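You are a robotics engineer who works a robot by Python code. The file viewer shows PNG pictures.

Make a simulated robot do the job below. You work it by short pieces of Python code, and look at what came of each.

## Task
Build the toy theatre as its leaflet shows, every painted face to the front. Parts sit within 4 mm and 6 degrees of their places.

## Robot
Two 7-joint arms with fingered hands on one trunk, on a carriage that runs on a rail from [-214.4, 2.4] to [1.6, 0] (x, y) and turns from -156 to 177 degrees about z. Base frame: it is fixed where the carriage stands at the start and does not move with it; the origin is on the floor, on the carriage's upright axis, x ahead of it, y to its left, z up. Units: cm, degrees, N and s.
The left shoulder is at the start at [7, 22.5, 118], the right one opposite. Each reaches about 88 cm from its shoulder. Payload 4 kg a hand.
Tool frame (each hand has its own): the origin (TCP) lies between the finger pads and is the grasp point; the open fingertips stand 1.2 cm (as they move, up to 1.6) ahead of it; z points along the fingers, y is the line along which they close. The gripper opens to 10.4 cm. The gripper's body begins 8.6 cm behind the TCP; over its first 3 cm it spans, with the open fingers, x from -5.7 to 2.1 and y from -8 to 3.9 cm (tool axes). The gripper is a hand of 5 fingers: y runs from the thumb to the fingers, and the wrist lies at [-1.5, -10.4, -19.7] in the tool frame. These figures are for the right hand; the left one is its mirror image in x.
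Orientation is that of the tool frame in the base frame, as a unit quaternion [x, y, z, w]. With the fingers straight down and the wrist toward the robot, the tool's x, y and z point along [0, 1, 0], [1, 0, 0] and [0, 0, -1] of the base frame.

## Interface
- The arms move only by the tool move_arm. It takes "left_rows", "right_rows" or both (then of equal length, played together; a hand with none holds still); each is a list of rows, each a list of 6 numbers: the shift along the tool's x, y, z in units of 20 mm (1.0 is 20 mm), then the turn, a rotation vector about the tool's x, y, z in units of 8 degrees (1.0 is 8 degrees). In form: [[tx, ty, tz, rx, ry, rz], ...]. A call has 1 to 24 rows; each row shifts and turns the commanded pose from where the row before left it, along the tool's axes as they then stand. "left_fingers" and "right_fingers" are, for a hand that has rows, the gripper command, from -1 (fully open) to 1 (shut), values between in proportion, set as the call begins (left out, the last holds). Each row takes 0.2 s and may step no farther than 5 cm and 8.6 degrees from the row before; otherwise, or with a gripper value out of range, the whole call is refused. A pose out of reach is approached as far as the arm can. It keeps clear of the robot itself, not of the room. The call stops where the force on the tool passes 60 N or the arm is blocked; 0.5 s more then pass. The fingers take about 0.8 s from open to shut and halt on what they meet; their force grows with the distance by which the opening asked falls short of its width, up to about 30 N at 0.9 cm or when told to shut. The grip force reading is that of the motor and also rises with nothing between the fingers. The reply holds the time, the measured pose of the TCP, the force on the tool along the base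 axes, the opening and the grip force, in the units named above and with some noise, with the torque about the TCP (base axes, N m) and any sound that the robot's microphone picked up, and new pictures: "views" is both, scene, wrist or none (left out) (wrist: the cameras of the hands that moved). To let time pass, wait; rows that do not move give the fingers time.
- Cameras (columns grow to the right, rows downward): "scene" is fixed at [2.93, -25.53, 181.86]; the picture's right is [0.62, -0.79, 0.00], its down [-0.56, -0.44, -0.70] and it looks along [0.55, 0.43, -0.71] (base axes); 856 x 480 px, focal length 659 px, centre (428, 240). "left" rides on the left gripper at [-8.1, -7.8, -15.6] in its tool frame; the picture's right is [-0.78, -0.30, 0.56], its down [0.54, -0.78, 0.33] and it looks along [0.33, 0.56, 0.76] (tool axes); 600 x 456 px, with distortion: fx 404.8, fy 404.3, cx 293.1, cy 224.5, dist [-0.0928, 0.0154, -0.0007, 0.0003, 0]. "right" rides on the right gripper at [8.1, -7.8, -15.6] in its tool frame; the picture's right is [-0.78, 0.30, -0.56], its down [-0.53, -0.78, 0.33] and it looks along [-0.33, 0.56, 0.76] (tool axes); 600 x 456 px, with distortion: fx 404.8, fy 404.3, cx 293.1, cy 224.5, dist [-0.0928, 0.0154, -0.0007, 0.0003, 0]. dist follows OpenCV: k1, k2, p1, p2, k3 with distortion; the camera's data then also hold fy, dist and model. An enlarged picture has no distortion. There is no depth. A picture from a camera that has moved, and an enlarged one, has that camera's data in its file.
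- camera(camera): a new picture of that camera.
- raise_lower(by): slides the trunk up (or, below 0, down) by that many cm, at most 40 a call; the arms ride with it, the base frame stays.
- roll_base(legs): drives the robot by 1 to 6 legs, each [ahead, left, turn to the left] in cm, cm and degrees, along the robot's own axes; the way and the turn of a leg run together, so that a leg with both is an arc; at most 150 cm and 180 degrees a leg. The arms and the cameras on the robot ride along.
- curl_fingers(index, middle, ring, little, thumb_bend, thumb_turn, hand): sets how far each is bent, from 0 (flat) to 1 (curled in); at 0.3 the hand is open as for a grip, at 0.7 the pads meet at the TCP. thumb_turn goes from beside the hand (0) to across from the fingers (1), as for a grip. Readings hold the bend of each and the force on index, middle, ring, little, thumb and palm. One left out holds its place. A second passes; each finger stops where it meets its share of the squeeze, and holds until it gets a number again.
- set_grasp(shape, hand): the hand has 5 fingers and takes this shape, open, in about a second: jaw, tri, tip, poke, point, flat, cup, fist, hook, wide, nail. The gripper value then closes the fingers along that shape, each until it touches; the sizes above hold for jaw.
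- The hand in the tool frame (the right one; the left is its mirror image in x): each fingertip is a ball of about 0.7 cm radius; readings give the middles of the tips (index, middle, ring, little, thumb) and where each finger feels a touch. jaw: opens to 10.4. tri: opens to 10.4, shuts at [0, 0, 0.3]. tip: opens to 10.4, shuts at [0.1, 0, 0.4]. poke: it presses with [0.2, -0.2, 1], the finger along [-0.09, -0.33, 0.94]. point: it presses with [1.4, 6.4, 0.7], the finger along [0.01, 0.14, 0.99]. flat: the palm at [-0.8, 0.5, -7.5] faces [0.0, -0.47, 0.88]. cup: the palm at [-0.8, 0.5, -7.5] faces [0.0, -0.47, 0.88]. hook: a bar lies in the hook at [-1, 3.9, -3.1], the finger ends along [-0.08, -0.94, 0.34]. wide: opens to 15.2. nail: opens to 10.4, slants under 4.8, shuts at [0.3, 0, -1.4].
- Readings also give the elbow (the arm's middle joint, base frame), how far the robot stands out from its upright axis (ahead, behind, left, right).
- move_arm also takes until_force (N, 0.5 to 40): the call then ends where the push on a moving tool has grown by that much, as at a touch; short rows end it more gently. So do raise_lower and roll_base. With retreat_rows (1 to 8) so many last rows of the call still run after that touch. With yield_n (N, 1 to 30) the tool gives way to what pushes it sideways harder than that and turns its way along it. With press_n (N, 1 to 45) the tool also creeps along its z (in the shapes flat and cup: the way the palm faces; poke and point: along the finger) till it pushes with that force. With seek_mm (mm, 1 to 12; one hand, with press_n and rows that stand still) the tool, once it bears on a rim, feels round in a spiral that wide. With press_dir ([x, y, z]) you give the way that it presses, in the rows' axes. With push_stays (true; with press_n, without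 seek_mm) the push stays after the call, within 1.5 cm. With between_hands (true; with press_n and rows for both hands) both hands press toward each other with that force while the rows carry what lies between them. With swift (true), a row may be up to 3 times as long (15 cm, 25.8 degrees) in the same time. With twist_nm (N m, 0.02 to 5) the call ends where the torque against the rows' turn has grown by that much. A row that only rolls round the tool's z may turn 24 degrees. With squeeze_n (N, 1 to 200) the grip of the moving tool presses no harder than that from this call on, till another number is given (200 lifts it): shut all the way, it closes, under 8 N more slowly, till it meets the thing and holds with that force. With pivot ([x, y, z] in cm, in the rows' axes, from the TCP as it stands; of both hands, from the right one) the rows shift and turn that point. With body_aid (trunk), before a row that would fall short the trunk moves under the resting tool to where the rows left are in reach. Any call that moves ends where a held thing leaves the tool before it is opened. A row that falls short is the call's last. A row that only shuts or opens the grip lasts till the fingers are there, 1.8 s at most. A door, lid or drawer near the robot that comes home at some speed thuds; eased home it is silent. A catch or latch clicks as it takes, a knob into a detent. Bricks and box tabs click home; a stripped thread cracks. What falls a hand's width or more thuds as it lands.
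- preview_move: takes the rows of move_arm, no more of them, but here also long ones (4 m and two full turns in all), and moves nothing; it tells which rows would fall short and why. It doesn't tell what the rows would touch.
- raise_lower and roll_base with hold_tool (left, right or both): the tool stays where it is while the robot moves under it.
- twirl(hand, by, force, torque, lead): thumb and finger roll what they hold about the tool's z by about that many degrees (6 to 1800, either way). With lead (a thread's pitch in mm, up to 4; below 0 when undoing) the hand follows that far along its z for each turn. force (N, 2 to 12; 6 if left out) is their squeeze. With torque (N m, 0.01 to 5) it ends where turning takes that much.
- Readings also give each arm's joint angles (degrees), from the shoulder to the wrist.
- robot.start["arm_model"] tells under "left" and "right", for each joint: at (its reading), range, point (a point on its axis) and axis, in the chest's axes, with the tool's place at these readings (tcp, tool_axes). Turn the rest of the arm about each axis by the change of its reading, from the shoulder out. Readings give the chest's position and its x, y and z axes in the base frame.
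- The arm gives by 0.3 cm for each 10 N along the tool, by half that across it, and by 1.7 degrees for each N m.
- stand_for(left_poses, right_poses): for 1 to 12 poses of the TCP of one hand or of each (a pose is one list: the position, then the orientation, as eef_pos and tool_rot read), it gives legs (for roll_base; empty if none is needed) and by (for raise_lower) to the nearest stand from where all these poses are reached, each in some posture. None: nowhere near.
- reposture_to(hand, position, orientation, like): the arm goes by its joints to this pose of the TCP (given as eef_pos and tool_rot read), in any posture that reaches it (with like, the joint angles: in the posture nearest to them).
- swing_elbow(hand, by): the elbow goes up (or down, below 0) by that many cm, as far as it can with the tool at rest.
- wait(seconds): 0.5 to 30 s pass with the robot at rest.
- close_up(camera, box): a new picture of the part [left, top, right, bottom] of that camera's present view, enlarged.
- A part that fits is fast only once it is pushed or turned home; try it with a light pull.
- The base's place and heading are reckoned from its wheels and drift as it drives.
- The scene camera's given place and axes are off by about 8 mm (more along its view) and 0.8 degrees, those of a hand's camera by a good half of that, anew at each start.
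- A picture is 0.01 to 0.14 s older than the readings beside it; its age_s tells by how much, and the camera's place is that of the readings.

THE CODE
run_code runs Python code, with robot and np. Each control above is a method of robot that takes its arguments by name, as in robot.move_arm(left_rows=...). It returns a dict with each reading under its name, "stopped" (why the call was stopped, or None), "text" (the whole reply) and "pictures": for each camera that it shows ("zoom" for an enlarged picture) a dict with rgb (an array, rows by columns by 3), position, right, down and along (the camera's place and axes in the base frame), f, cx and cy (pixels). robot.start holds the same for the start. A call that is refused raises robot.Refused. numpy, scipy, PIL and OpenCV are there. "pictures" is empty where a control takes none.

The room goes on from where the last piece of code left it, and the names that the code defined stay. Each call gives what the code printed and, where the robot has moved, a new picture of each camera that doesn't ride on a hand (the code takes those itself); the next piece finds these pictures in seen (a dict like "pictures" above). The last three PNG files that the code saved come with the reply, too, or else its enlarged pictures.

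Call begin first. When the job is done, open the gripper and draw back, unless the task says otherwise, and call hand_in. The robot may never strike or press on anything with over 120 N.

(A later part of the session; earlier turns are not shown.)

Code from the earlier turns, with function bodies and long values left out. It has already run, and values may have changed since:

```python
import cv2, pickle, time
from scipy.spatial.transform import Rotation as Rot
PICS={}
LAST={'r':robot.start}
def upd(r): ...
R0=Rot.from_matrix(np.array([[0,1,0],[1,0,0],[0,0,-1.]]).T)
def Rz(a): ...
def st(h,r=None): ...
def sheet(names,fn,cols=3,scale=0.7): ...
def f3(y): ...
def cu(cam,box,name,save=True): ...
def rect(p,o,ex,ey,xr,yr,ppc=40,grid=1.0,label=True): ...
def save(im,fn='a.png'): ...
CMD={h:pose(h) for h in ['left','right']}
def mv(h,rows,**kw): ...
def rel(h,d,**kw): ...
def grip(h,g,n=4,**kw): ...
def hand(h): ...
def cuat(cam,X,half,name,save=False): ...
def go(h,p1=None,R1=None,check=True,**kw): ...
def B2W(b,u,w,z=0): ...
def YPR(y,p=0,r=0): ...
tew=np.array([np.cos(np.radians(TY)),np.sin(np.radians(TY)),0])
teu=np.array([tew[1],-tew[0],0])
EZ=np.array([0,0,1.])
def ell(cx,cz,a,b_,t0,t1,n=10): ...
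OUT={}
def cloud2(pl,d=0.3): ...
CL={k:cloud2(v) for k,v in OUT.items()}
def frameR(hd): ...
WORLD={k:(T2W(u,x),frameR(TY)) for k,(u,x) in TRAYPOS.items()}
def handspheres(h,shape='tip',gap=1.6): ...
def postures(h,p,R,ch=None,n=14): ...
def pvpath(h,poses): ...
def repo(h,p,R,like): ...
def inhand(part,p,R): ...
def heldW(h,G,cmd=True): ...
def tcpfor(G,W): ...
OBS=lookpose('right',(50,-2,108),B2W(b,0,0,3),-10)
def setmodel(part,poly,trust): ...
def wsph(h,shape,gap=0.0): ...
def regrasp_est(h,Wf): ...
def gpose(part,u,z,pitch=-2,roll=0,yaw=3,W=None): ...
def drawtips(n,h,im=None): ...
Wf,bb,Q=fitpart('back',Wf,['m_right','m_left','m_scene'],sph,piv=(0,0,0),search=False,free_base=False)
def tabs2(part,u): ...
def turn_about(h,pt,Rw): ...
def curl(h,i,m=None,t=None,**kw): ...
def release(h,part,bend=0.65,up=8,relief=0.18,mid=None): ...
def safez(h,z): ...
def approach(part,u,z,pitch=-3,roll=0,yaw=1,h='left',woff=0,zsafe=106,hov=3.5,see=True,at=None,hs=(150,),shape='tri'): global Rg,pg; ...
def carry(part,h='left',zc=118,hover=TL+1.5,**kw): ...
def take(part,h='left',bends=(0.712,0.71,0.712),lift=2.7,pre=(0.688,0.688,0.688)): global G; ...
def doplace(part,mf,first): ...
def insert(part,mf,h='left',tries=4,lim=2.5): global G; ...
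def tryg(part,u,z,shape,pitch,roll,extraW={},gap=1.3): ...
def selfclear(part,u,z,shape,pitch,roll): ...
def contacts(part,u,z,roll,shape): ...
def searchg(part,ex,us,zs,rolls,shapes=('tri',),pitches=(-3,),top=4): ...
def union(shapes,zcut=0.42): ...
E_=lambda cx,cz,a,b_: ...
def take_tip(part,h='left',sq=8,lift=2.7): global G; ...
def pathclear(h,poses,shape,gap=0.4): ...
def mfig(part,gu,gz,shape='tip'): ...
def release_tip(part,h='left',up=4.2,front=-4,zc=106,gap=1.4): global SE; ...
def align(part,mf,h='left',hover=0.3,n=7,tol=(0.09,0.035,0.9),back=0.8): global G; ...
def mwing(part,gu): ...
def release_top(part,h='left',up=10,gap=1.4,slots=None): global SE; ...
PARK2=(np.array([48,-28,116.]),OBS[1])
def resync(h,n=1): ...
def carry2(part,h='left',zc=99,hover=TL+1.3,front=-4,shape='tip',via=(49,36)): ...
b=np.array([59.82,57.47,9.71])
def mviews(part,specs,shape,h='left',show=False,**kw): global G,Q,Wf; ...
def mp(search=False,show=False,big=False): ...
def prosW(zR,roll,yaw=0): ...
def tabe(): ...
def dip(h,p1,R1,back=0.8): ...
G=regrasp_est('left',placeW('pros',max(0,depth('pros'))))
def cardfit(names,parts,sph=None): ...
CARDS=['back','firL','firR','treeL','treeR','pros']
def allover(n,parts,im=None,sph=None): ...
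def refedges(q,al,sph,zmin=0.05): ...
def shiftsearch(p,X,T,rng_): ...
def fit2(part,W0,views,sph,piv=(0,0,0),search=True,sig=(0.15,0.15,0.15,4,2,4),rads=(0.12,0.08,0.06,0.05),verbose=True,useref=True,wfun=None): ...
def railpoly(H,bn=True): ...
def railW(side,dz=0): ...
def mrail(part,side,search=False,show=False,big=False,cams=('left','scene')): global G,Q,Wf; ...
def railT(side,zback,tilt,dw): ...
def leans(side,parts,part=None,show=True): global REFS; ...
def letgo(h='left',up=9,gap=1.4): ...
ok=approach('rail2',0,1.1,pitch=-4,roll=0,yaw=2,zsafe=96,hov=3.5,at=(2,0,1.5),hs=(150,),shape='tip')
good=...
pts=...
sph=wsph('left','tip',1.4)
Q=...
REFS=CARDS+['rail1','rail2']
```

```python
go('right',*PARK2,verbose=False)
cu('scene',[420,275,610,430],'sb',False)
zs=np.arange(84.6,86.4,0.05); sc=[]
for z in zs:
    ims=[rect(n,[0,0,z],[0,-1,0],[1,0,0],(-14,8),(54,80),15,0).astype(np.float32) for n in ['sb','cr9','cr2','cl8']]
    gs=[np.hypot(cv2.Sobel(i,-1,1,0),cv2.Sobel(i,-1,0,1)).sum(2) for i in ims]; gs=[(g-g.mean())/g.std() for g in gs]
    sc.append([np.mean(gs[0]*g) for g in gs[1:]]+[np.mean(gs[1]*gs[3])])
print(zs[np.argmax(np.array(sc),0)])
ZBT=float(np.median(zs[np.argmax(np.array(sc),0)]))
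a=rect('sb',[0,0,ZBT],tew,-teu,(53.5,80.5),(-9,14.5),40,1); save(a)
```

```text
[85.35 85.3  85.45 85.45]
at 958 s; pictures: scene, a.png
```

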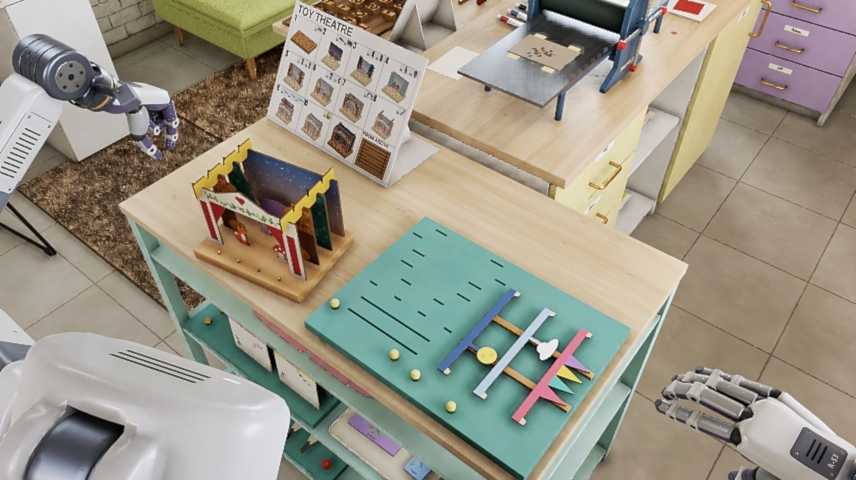

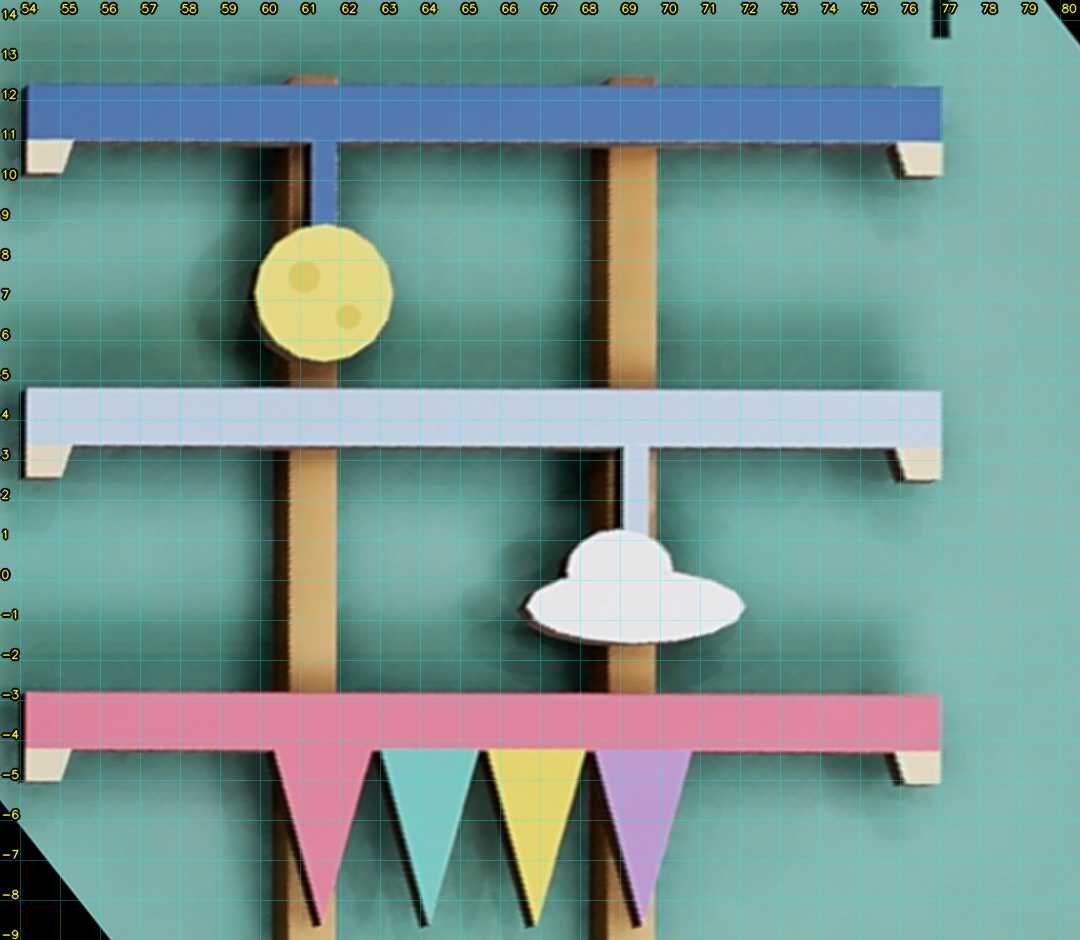

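```python
ZBT=85.4
def barpoly(mid):
    return [(-11.4,-0.8),(-10.55,-0.8),(-10.25,0)]+mid+[(10.25,0),(10.55,-0.8),(11.4,-0.8),(11.4,1.4),(-11.4,1.4)]
fl=[]
for c_ in (-4.0,-1.33,1.33,4.0): fl+=[(c_-1.25,0),(c_,-4.5),(c_+1.25,0)]
OUT['bunt']=barpoly(fl)
OUT['moon']=barpoly([(-4.32,0)]+ell(-4,-3.78,1.71,1.71,101,439,14)+[(-3.68,0)])
OUT['cloud']=barpoly([(3.48,0)]+ell(3.4,-3.1,1.32,1.05,87,180,4)+ell(3.8,-4.03,2.72,0.93,130,430,12)+ell(3.4,-3.1,1.32,1.05,0,57,3)+[(4.12,0)])
for k,bq in (('moon',10.96),('cloud',3.37),('bunt',-4.23)):
    Rk=Rz(-0.2)*Rot.from_matrix(np.array([tew,-EZ,-teu]).T); WORLD[k]=(65.6*tew-bq*teu+[0,0,ZBT-0.2],Rk); CL[k]=cloud2(OUT[k])
    setmodel(k,OUT[k],(lambda u,z:True) if k=='bunt' else (lambda u,z:z>-1.9))
BW={'moon':4.5,'cloud':0.0,'bunt':-4.5}; BC={'moon':-0.95,'cloud':1.0,'bunt':0.0}
def barW(k,dz=0): return B2W(b,0,BW[k],15.45+dz),frameR(b[2])
def edgepose(W,u):
    "right hand: tool z into the painted face, fingers on the top edge"
    o,Rk=W; R=Rk*Rot.from_matrix(np.array([[-1,0,0],[0,0,1],[0,1,0.]]).T); return o+Rk.apply([u,0,0.7])-R.apply([-0.25,0,0.33]),R
def hh(pL,RL,pR,RR,gl=1.5,gr=1.4,sl='tip'):
    A=handspheres('left',sl,gl);B_=handspheres('right','tri',gr); a=RL.apply(A[:,:3])+pL; c=RR.apply(B_[:,:3])+pR
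    D=np.linalg.norm(a[:,None]-c[None],axis=2)-A[:,3:]-B_[None,:,3]; i,j=np.unravel_index(D.argmin(),D.shape); return round(D.min(),2),A[i,:3].round(1),B_[j,:3].round(1)
pr,Rr=edgepose(WORLD['moon'],-8.8); print(pr,(Rr*R0.inv()).as_euler('ZYX',degrees=True))
for c_,q,el in postures('right',pr,Rr)[:3]: print('pick',round(c_,3),q.round(),el)
for psi,pos in ((45,(56,12,104)),(30,(58,12,104)),(55,(56,14,104))):
    W_=(np.array(pos,float),frameR(psi)); pR,RR=edgepose(W_,-8.8); pL,RL=gpose('moon',-0.95,0.75,-4,0,2,W=W_)
    print(psi,hh(pL,RL,pR,RR))
    for c_,q,el in postures('right',pR,RR)[:2]: print('  R',round(c_,3),q.round(),el)
    for c_,q,el in postures('left',pL,RL)[:2]: print('  L',round(c_,3),q.round(),el)
```

```text
[56.66 11.15 85.53] [89.25  0.    0.  ]
pick 0.025 [ 67.   7. -74.  66.  86. -61. -40.] [ 38.31 -24.59 105.39]
pick 0.077 [ 75.   8. -89.  66. -80.  52. 140.] [ 39.68 -25.25 109.58]
45 (np.float64(2.49), array([ 4. ,  0. , -4.7]), array([-0.9,  3.3, -1.6]))
  R 0.013 [ 33.  10. -70.  99.  73.  37. -49.] [ 25.74 -26.79  90.32]
  R 0.016 [ 23.   6. -59.  99.  56.  27. -41.] [ 21.37 -24.31  87.58]
  L 0.115 [ 121.   21. -118.  105.  -99.   92.  -55.] [ 34.95  33.26 134.35]
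  L 0.133 [ 119.   23. -115.  105.   79.  -94.  124.] [ 35.35  33.8  133.23]
30 (np.float64(2.49), array([ 4. ,  0. , -4.7]), array([-0.9,  3.3, -1.6]))
  R 0.03 [ 33.   1. -70.  90.  80.  46. -66.] [ 26.13 -21.44  90.28]
  R 0.045 [ 41.   4. -79.  90. -91. -55. 113.] [ 29.72 -22.71  93.09]
  L 0.09 [ 113.   29. -108.  106.   68.  -91.  108.] [ 35.36  37.27 129.76]
  L 0.095 [ 117.   28. -112.  106. -109.   87.  -71.] [ 34.9   36.7  131.49]
55 (np.float64(2.49), array([ 4. ,  0. , -4.7]), array([-0.9,  3.3, -1.6]))
  R 0.011 [ 32.  11. -65.  98.  55.  29. -27.] [ 25.27 -27.08  90.05]
  R 0.078 [ 52.  15. -90.  98. -97. -49. 141.] [ 33.2  -29.53  97.9 ]
  L 0.128 [ 122.   21. -120.  103.  -95.   94.  -50.] [ 34.79  32.79 134.92]
  L 0.158 [ 121.   21. -118.  103.   84.  -96.  130.] [ 35.11  33.26 134.07]
at 958 s; pictures: none, as the robot has not moved
```

```python
import inspect
r=robot.camera(camera='scene')
from PIL import Image
Image.fromarray(r['pictures']['scene']['rgb']).save('s.png')
```

```text
at 958 s; pictures: s.png
```

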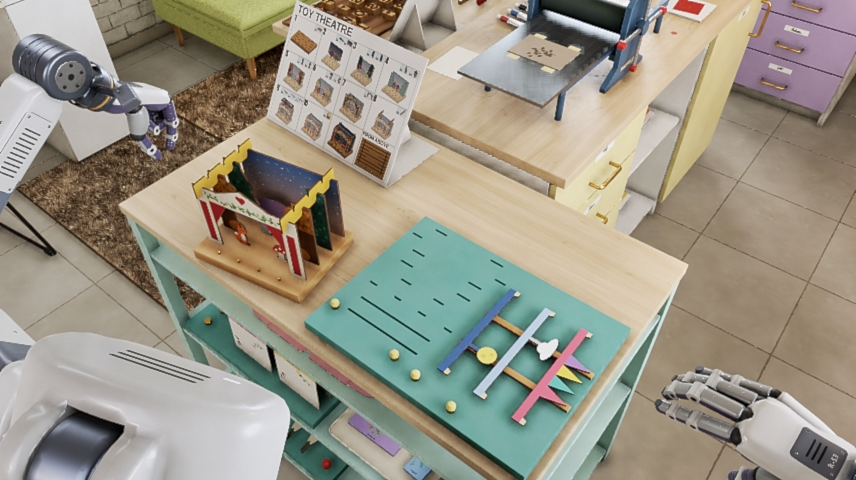

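```python
z=robot.close_up(camera='scene',box=[300,100,420,190])['pictures']['zoom']
Image.fromarray(z['rgb']).save('l1.png')
z=robot.close_up(camera='scene',box=[410,270,620,440])['pictures']['zoom']
Image.fromarray(z['rgb']).save('l2.png')
print(z['rgb'].shape)
import dis
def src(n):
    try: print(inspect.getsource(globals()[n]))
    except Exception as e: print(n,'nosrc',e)
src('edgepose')
print([k for k in PICS.keys()][-40:])
```

```text
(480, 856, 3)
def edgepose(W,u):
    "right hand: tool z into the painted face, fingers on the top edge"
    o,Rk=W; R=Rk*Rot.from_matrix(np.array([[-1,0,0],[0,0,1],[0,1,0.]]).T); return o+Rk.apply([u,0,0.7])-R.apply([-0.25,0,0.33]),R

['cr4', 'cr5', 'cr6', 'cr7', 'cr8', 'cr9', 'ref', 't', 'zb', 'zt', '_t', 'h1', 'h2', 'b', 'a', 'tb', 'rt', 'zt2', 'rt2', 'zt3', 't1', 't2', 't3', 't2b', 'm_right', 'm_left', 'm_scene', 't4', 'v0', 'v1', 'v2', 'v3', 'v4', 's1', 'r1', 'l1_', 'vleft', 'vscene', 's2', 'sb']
at 958 s; pictures: l1.png, l2.png
```

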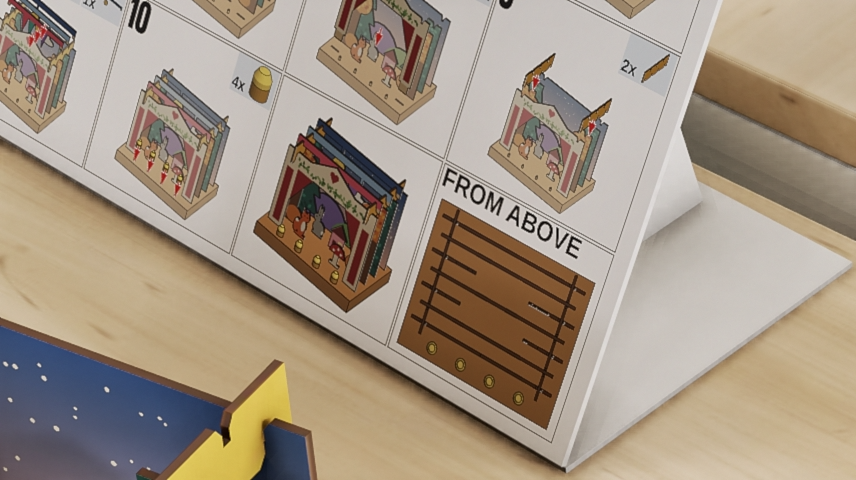

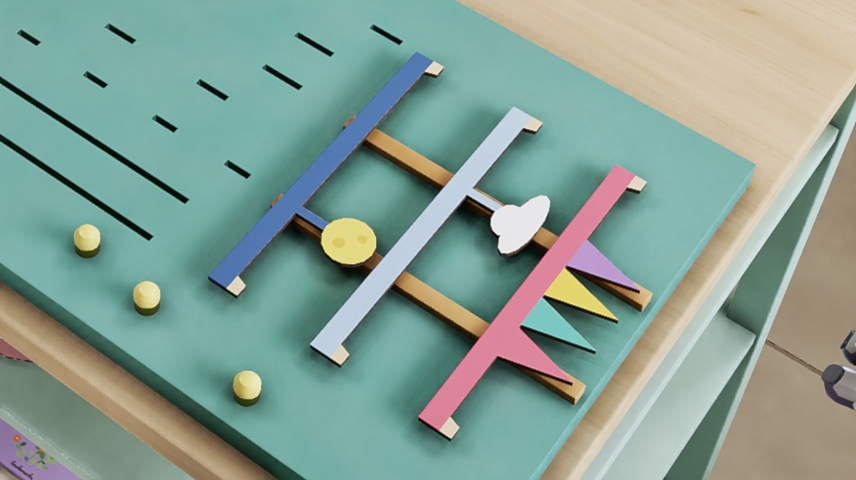

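```python
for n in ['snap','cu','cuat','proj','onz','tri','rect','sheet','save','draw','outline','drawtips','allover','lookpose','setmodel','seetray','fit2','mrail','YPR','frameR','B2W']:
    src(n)
for k in ['moon','cloud','bunt']:
    print(k,WORLD[k][0].round(2),WORLD[k][1].as_matrix().round(3).tolist()); print(np.array(OUT[k]).round(2).tolist())
```

```text
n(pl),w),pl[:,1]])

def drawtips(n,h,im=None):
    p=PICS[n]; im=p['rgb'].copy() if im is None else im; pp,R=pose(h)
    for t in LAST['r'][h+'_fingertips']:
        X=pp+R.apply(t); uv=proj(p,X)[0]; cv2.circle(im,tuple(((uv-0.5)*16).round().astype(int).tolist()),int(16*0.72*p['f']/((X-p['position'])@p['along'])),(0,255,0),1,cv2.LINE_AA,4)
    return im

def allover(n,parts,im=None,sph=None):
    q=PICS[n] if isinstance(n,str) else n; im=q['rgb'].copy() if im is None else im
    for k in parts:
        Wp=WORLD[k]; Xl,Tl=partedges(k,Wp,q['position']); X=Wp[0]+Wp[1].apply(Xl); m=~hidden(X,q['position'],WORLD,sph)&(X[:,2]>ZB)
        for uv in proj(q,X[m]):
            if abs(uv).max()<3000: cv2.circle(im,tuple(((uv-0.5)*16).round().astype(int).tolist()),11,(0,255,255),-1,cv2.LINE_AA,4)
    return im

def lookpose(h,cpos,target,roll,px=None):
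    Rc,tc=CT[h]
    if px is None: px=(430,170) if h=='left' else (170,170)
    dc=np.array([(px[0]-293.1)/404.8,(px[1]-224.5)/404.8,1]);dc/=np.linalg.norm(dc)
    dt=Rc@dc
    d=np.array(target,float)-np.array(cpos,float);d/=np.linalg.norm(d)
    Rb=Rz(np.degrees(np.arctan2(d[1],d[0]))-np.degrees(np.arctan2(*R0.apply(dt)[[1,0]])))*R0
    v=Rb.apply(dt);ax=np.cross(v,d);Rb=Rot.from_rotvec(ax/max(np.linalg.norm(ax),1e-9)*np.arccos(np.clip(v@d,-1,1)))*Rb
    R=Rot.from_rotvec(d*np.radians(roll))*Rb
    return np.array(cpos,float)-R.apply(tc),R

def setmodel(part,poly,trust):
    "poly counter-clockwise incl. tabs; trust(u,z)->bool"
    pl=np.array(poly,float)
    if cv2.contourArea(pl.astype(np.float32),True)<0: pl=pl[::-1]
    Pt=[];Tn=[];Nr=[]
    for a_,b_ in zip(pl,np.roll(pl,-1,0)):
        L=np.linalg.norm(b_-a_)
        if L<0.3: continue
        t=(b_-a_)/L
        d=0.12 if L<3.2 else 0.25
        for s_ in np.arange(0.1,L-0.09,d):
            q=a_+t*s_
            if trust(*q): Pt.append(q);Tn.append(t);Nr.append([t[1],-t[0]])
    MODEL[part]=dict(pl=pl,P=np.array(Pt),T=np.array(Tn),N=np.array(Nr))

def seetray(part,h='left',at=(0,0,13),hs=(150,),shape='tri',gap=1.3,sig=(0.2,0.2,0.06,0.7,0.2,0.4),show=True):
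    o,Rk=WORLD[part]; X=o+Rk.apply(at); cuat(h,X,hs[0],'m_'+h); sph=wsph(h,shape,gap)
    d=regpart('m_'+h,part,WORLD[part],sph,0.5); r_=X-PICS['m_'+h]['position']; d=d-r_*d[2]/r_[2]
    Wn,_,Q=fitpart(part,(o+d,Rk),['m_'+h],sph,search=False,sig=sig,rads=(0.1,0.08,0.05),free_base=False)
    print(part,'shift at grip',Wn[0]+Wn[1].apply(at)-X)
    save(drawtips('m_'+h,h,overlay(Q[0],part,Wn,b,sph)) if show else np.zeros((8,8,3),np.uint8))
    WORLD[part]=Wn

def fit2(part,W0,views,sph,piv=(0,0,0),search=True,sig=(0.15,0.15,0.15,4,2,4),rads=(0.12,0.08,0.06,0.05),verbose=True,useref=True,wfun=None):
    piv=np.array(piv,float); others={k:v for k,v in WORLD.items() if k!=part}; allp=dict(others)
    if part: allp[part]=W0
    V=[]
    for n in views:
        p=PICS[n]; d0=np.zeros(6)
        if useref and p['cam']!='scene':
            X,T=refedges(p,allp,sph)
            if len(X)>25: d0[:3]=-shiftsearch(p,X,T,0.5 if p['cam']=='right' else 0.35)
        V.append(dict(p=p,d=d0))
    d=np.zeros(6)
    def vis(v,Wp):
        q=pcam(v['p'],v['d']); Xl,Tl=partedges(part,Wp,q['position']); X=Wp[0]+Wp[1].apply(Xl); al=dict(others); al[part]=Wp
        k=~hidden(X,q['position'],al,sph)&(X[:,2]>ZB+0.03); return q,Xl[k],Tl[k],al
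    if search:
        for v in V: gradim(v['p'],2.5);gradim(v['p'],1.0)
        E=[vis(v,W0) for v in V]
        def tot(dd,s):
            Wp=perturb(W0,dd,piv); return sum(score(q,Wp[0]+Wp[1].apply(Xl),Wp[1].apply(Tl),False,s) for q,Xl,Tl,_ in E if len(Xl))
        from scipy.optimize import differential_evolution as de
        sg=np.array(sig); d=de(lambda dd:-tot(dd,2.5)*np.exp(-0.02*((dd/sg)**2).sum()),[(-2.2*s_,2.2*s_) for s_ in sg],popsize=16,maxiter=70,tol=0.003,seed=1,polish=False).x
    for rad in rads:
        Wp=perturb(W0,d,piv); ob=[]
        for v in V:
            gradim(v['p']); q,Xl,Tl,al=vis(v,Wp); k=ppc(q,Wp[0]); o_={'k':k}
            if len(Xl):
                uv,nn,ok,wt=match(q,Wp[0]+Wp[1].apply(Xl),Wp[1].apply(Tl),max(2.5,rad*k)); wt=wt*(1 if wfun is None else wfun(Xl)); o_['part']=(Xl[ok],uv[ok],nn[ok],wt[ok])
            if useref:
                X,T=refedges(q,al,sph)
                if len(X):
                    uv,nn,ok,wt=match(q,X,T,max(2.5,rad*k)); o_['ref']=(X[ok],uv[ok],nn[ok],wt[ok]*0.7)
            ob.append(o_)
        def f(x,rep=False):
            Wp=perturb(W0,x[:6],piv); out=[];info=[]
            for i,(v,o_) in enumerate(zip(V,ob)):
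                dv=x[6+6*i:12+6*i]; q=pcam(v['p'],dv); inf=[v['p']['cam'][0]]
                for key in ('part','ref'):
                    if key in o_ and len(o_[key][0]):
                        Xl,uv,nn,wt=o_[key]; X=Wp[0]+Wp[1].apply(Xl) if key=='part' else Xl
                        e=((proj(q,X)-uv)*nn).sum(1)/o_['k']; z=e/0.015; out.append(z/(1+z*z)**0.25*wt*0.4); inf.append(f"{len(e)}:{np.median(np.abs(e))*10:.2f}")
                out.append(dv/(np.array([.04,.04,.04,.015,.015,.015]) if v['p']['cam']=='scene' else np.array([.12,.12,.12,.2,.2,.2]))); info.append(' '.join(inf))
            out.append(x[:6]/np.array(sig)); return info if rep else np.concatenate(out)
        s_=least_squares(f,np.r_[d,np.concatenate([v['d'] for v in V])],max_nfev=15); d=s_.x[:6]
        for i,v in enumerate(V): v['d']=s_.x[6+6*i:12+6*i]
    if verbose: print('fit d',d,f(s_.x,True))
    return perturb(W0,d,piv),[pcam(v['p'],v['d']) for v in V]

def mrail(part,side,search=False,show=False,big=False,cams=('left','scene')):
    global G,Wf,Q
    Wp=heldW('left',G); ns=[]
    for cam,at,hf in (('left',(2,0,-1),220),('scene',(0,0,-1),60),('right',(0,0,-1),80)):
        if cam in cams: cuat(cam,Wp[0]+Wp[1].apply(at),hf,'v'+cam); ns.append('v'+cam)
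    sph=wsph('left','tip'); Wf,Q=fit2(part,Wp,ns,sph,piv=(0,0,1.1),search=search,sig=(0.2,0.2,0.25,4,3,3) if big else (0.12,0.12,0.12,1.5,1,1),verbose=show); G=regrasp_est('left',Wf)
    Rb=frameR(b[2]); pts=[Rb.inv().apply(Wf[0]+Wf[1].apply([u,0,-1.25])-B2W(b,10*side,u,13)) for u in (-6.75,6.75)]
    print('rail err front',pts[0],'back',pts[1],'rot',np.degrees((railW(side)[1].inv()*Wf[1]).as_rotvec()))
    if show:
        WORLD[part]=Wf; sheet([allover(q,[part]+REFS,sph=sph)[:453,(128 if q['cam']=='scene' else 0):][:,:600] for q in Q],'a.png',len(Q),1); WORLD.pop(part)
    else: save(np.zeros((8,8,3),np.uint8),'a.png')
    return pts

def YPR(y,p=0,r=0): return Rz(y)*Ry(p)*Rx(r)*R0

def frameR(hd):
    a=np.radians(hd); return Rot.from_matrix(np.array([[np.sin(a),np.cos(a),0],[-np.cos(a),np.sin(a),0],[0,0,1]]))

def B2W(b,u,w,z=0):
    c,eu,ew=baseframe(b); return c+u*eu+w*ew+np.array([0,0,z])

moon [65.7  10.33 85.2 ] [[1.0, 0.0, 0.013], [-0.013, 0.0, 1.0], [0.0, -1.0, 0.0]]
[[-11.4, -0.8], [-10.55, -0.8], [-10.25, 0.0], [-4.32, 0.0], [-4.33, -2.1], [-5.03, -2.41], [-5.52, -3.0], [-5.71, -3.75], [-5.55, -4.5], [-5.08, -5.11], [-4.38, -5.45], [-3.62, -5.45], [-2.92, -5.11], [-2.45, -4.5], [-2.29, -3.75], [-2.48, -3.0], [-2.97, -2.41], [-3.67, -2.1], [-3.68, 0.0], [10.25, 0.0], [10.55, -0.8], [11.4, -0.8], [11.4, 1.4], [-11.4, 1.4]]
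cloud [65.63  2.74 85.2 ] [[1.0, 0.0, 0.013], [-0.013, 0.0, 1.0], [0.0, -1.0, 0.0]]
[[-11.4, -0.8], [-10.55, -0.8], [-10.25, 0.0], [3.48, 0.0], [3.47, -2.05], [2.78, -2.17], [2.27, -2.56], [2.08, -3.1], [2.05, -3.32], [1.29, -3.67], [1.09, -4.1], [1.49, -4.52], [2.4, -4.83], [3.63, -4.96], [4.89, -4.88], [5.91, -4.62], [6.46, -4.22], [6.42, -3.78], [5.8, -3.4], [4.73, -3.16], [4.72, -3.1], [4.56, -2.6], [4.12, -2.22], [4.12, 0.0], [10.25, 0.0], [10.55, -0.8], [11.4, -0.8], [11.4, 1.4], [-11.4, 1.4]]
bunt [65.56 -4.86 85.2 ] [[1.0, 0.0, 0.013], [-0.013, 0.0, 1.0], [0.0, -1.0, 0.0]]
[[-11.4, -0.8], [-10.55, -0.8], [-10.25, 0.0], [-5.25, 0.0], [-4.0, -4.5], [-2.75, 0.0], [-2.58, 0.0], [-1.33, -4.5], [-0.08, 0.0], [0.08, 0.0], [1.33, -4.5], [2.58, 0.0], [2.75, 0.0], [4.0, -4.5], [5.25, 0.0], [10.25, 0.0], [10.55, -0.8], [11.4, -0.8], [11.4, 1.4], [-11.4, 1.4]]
at 958 s; pictures: none, as the robot has not moved
```

```python
h='right'
upd(robot.set_grasp(shape='tri',hand='right')); 
mv('right',[[0]*6]*2,squeeze_n=200)
grip('right',3.0,5); hand('right')
pe,Re=edgepose(WORLD['moon'],-8.8); print(pe,(Re*R0.inv()).as_euler('ZYX',degrees=True))
ph=pe+[0,0,14]
for o_ in postures('right',ph,Re): print(round(o_[0],2),o_[1].round(),o_[2].round(1))
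for o_ in postures('right',pe,Re): print('low',round(o_[0],2),o_[1].round(),o_[2].round(1))
print(st('right')); print(st('left'))
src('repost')
```

```text
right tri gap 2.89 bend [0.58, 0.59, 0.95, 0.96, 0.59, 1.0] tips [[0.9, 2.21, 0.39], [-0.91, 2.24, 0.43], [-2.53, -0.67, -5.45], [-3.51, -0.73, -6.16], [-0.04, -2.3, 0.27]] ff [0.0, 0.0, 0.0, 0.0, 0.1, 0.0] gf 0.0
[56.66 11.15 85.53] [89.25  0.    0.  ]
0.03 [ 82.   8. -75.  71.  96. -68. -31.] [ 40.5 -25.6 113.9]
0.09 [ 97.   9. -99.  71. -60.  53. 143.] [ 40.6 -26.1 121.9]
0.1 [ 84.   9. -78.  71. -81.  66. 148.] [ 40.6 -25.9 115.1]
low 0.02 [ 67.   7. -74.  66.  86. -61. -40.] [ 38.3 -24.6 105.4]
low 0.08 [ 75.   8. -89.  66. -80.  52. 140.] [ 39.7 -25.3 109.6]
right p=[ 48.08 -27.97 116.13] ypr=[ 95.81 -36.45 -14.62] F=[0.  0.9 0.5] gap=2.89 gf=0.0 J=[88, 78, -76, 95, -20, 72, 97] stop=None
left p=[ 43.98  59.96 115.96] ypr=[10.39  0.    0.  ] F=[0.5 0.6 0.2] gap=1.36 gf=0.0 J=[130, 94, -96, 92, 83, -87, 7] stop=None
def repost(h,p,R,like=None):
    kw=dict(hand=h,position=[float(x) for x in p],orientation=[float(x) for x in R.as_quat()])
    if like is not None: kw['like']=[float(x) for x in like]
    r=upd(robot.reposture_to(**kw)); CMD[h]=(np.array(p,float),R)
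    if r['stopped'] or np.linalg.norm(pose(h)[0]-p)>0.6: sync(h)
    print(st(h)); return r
at 962 s; pictures: scene
```

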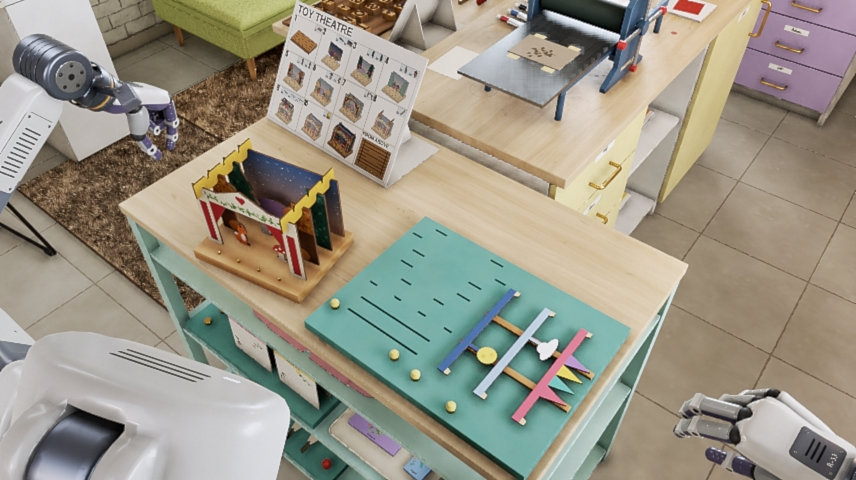

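```python
repo('right',pe+[0,-6,24],Re,[82,8,-75,71,96,-68,-31]); resync('right')
go('right',pe+[0,0,10],Re,verbose=False); go('right',pe+[0,0,3.0],Re,step=1.5); resync('right')
o,Rk=WORLD['moon']
cuat('right',o+Rk.apply([-7.5,0,0.3]),150,'v0'); cuat('scene',o+Rk.apply([-7.5,0,0.3]),50,'v1')
sheet([drawtips(n,'right',allover(n,['moon','cloud'])) for n in ['v0','v1']],'a.png',2,1)
hand('right')
```

```text
right p=[ 56.65   5.16 109.52] ypr=[89.2   0.23 -0.  ] F=[ 0.1 -0.1  0.5] gap=2.89 gf=0.1 J=[88, 15, -67, 75, 101, -79, -30] stop=None
right p=[56.74 11.15 88.57] ypr=[88.97 -0.   -0.11] F=[ 0.  -0.8 -0.3] gap=2.89 gf=0.0 J=[70, 8, -75, 68, 88, -62, -37] stop=None
right tri gap 2.89 bend [0.58, 0.59, 0.95, 0.96, 0.59, 1.0] tips [[0.9, 2.21, 0.39], [-0.91, 2.24, 0.43], [-2.53, -0.67, -5.45], [-3.51, -0.73, -6.16], [-0.04, -2.3, 0.27]] ff [0.1, 0.0, 0.1, 0.0, 0.0, 0.1] gf 0.1
at 970 s; pictures: scene, a.png
```

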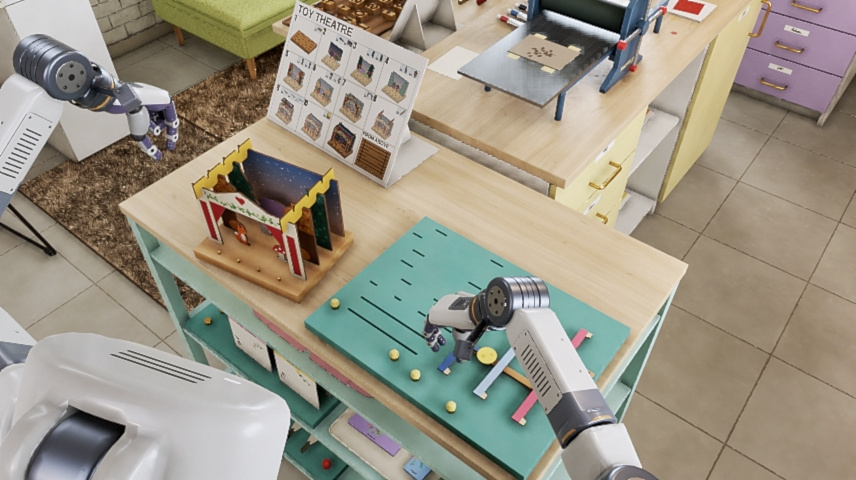

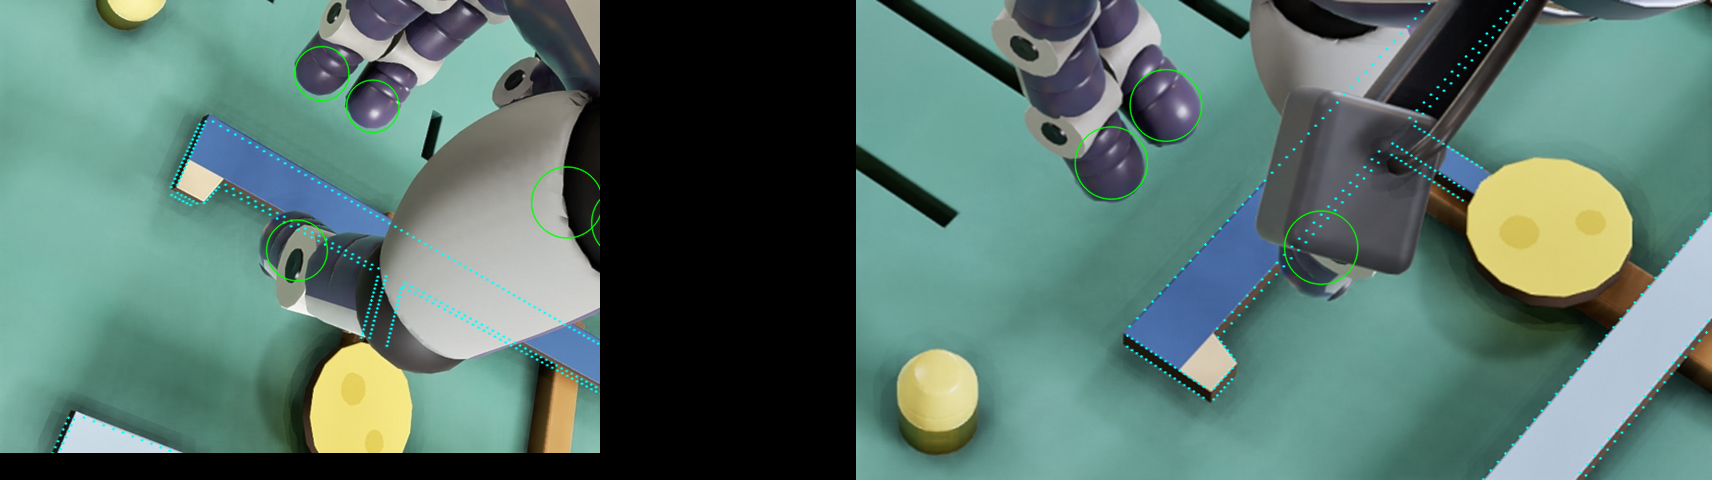

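```python
r=go('right',pe,Re,step=0.5,until_force=2.5); print(LAST['r']['right_finger forces'])
if not r['stopped']:
    curl('right',0.635,0.635,0.64); hand('right')
cuat('right',o+Rk.apply([-8.5,0,0.3]),110,'v0'); cuat('scene',o+Rk.apply([-8.5,0,0.3]),30,'v1')
sheet([drawtips(n,'right',allover(n,['moon','cloud'])) for n in ['v0','v1']],'a.png',2,1)
```

```text
right p=[56.68 11.12 85.51] ypr=[88.97  0.11 -0.12] F=[-0.1  0.3 -0.8] gap=2.89 gf=0.0 J=[68, 7, -77, 66, 88, -60, -39] stop=None
[0.1, 0.1, 0.0, 0.0, 0.1, 0.0]
right fingers gap 1.79 bend [0.62, 0.63, 0.95, 0.96, 0.63, 1.0] tips [[0.64, 1.61, 0.4], [-1.13, 1.59, 0.45], [-2.53, -0.67, -5.45], [-3.51, -0.73, -6.16], [0.07, -1.57, 0.35]] ff [0.0, 0.0, 0.1, 0.0, 0.0, 0.0] gf 0.0
at 973 s; pictures: scene, a.png
```

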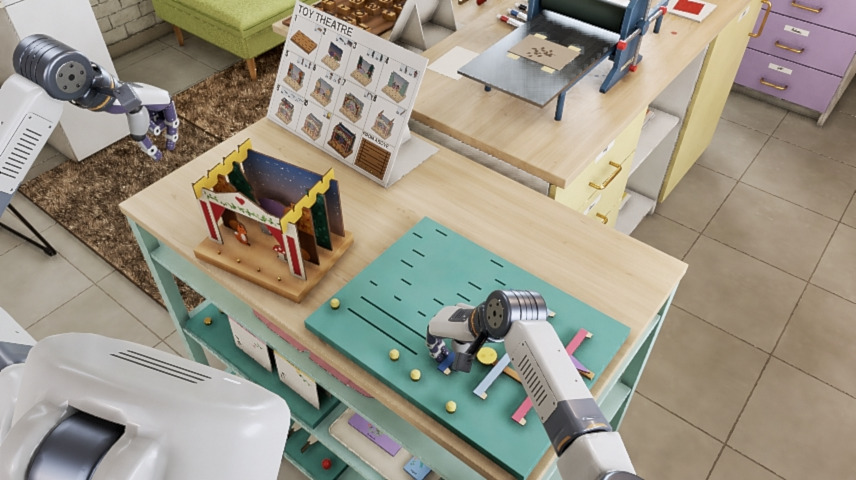

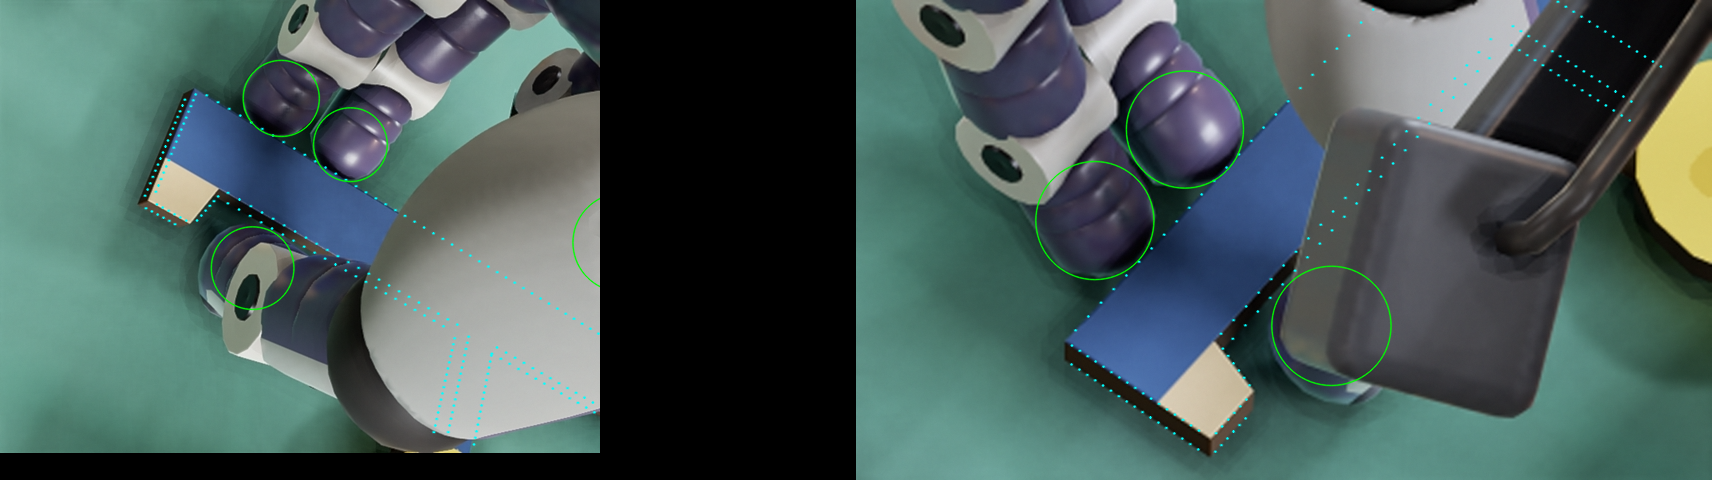

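```python
rel('right',[0,0,0.1],verbose=False)
curl('right',0.65,0.65,0.655); hand('right')
curl('right',0.663,0.661,0.667); hand('right'); print(st('right'))
cuat('right',o+Rk.apply([-8.5,0,0.3]),110,'v0'); cuat('scene',o+Rk.apply([-4,0,0.3]),60,'v1')
sheet([drawtips(n,'right',allover(n,['moon','cloud'])) for n in ['v0','v1']],'a.png',2,1)
```

```text
right fingers gap 1.36 bend [0.64, 0.65, 0.95, 0.96, 0.65, 1.0] tips [[0.59, 1.39, 0.46], [-1.17, 1.39, 0.43], [-2.53, -0.67, -5.45], [-3.51, -0.73, -6.16], [0.17, -1.52, 0.32]] ff [0.1, 0.0, 0.0, 0.0, 0.1, 0.0] gf 0.3
right fingers gap 1.15 bend [0.67, 0.67, 0.95, 0.96, 0.65, 1.0] tips [[0.54, 1.16, 0.32], [-1.16, 1.21, 0.44], [-2.53, -0.67, -5.45], [-3.51, -0.73, -6.16], [-0.03, -1.35, 0.22]] ff [1.6, 1.8, 0.0, 0.0, 3.2, 0.0] gf 2.7
right p=[56.68 11.13 85.54] ypr=[88.97 -0.   -0.11] F=[-0.3  0.3  0.4] gap=1.15 gf=2.7 J=[68, 7, -77, 66, 88, -60, -39] stop=None
at 975 s; pictures: scene, a.png
```

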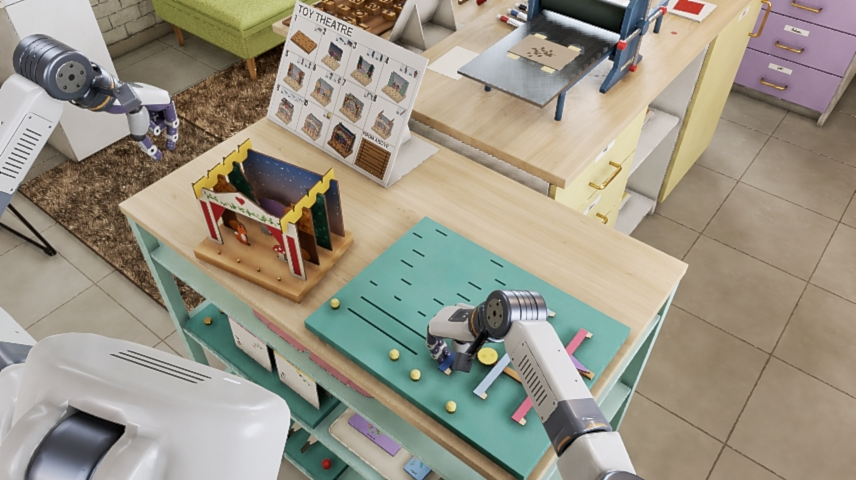

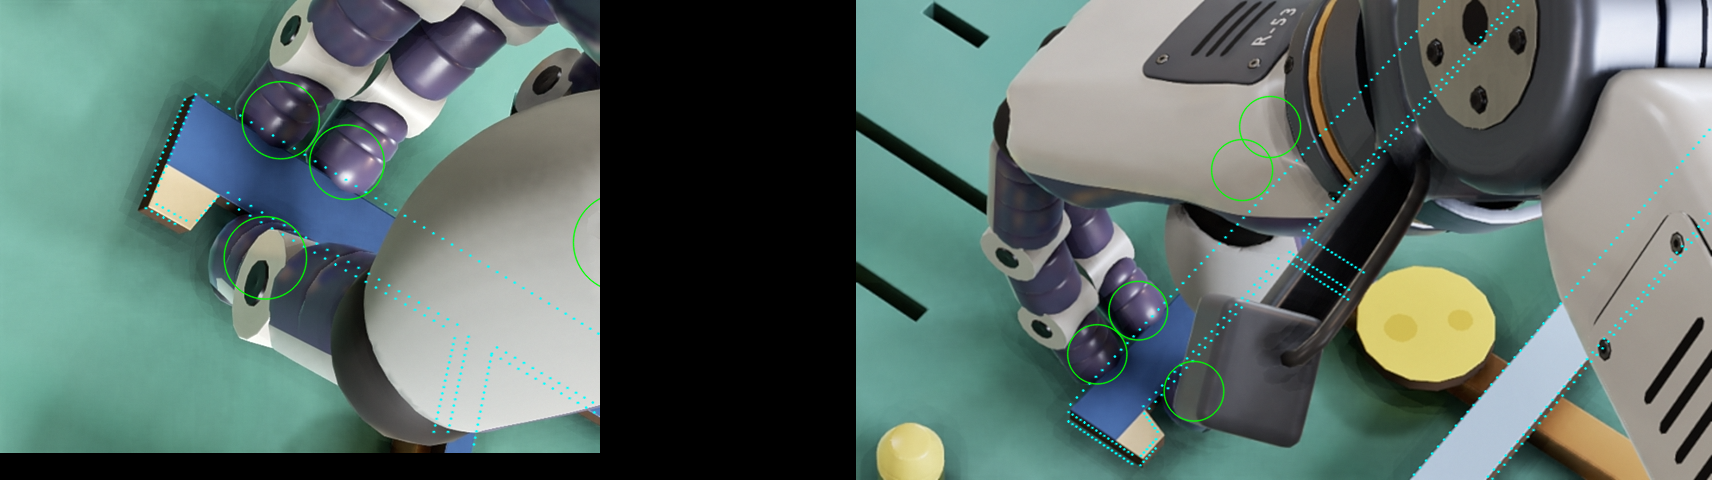

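```python
curl('right',0.674,0.673,0.677); upd(robot.wait(seconds=0.5)); hand('right')
GR=inhand('moon',*CMD['right']); W_moon0=WORLD.pop('moon')
r=rel('right',[0,0,1.5],step=0.3,until_force=5); hand('right')
WORLD['moon']=heldW('right',GR)
o,Rk=WORLD['moon']
cuat('right',o+Rk.apply([-6,0,0.3]),220,'v0'); cuat('scene',o+Rk.apply([0,0,0.3]),90,'v1')
sheet([drawtips(n,'right',allover(n,['moon','cloud'])) for n in ['v0','v1']],'a.png',2,1); WORLD.pop('moon');
```

```text
right fingers gap 1.07 bend [0.63, 0.66, 0.95, 0.96, 0.67, 1.0] tips [[0.49, 1.36, 0.47], [-1.02, 1.2, 0.38], [-2.53, -0.67, -5.45], [-3.51, -0.73, -6.16], [0.14, -1.09, 0.31]] ff [2.9, 4.1, 0.0, 0.0, 6.9, 0.0] gf 6.5
right p=[56.63 11.15 87.19] ypr=[88.97  0.    0.  ] F=[ 0.2 -0.7 -0.5] gap=1.07 gf=6.7 J=[69, 8, -76, 67, 88, -61, -38] stop=None
right fingers gap 1.07 bend [0.63, 0.66, 0.95, 0.96, 0.67, 1.0] tips [[0.49, 1.36, 0.47], [-1.02, 1.2, 0.38], [-2.53, -0.67, -5.45], [-3.51, -0.73, -6.16], [0.14, -1.09, 0.31]] ff [2.9, 4.1, 0.1, 0.0, 6.9, 0.1] gf 6.7
at 978 s; pictures: scene, a.png
```

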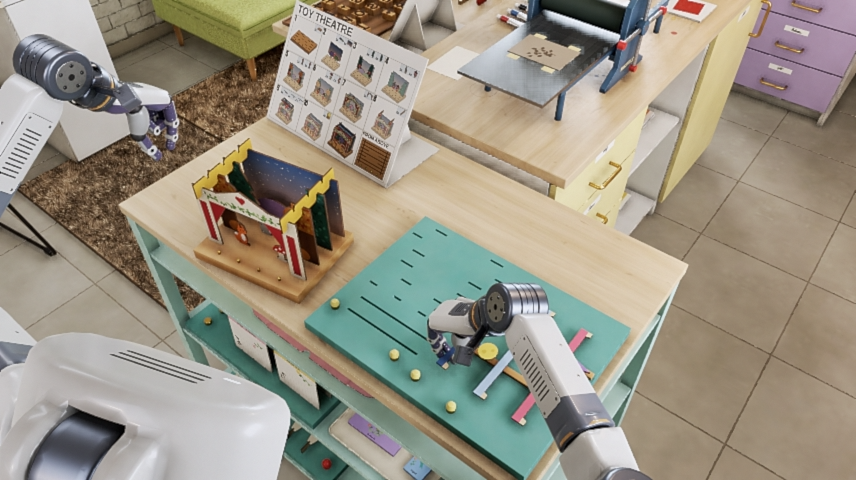

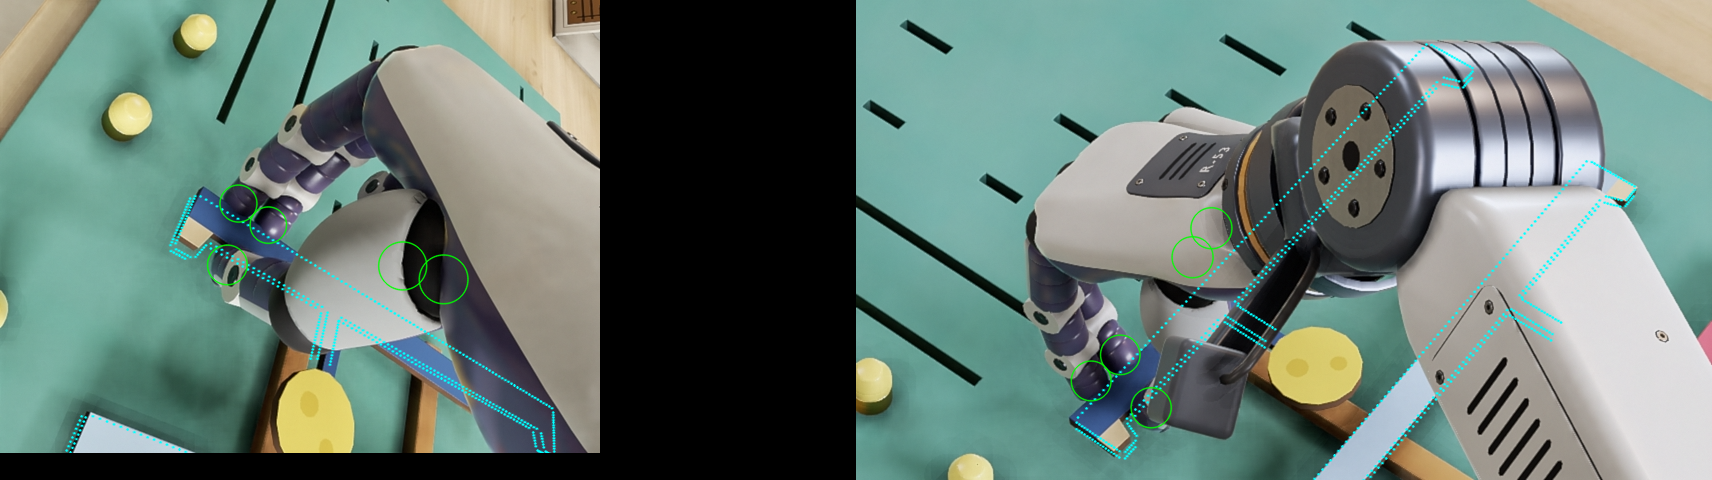

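```python
r=rel('right',[0,0,10.5],step=1.0); hand('right')
def mbar(part,h,Gh,cams=('right','scene'),search=True,sig=(0.2,0.2,0.2,6,4,5),piv=(-8.8,0,0.7),ats=None,shape='tri',show=True,useref=False):
    global Wf,Q
    Wp=heldW(h,Gh); ns=[]
    ats=ats or {}
    for cam in cams:
        at,hf=ats.get(cam,((0,0,-0.5),95 if cam=='scene' else 260))
        cuat(cam,Wp[0]+Wp[1].apply(at),hf,'v'+cam); ns.append('v'+cam)
    sph=np.r_[wsph('right','tri',1.2),wsph('left','tip',LAST['r']['left_finger_gap'])]
    Wf,Q=fit2(part,Wp,ns,sph,piv=piv,search=search,sig=sig,useref=useref)
    if show:
        WORLD[part]=Wf; sheet([allover(q,[part]+(REFS if useref else []),sph=sph) for q in Q],'a.png',min(len(Q),2),1); WORLD.pop(part)
    return regrasp_est(h,Wf)
for k in ['moon','cloud','bunt']: setmodel(k,OUT[k],lambda u,z:True)
GR2=mbar('moon','right',GR,ats={'right':((-5,0,-1),220)})
```

```text
right p=[56.63 11.21 97.57] ypr=[88.97 -0.   -0.11] F=[-0.1  0.3 -0.7] gap=1.07 gf=7.3 J=[78, 8, -72, 71, 92, -69, -31] stop=None
right fingers gap 1.07 bend [0.63, 0.66, 0.95, 0.96, 0.67, 1.0] tips [[0.49, 1.36, 0.47], [-1.02, 1.2, 0.38], [-2.53, -0.67, -5.45], [-3.51, -0.73, -6.16], [0.14, -1.09, 0.31]] ff [2.8, 4.1, 0.1, 0.0, 7.0, 0.1] gf 7.3
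fit d [-0.06 -0.08  0.1  -4.47  6.07 -3.42] ['r 154:0.12', 's 101:0.10']
at 980 s; pictures: scene, a.png
```

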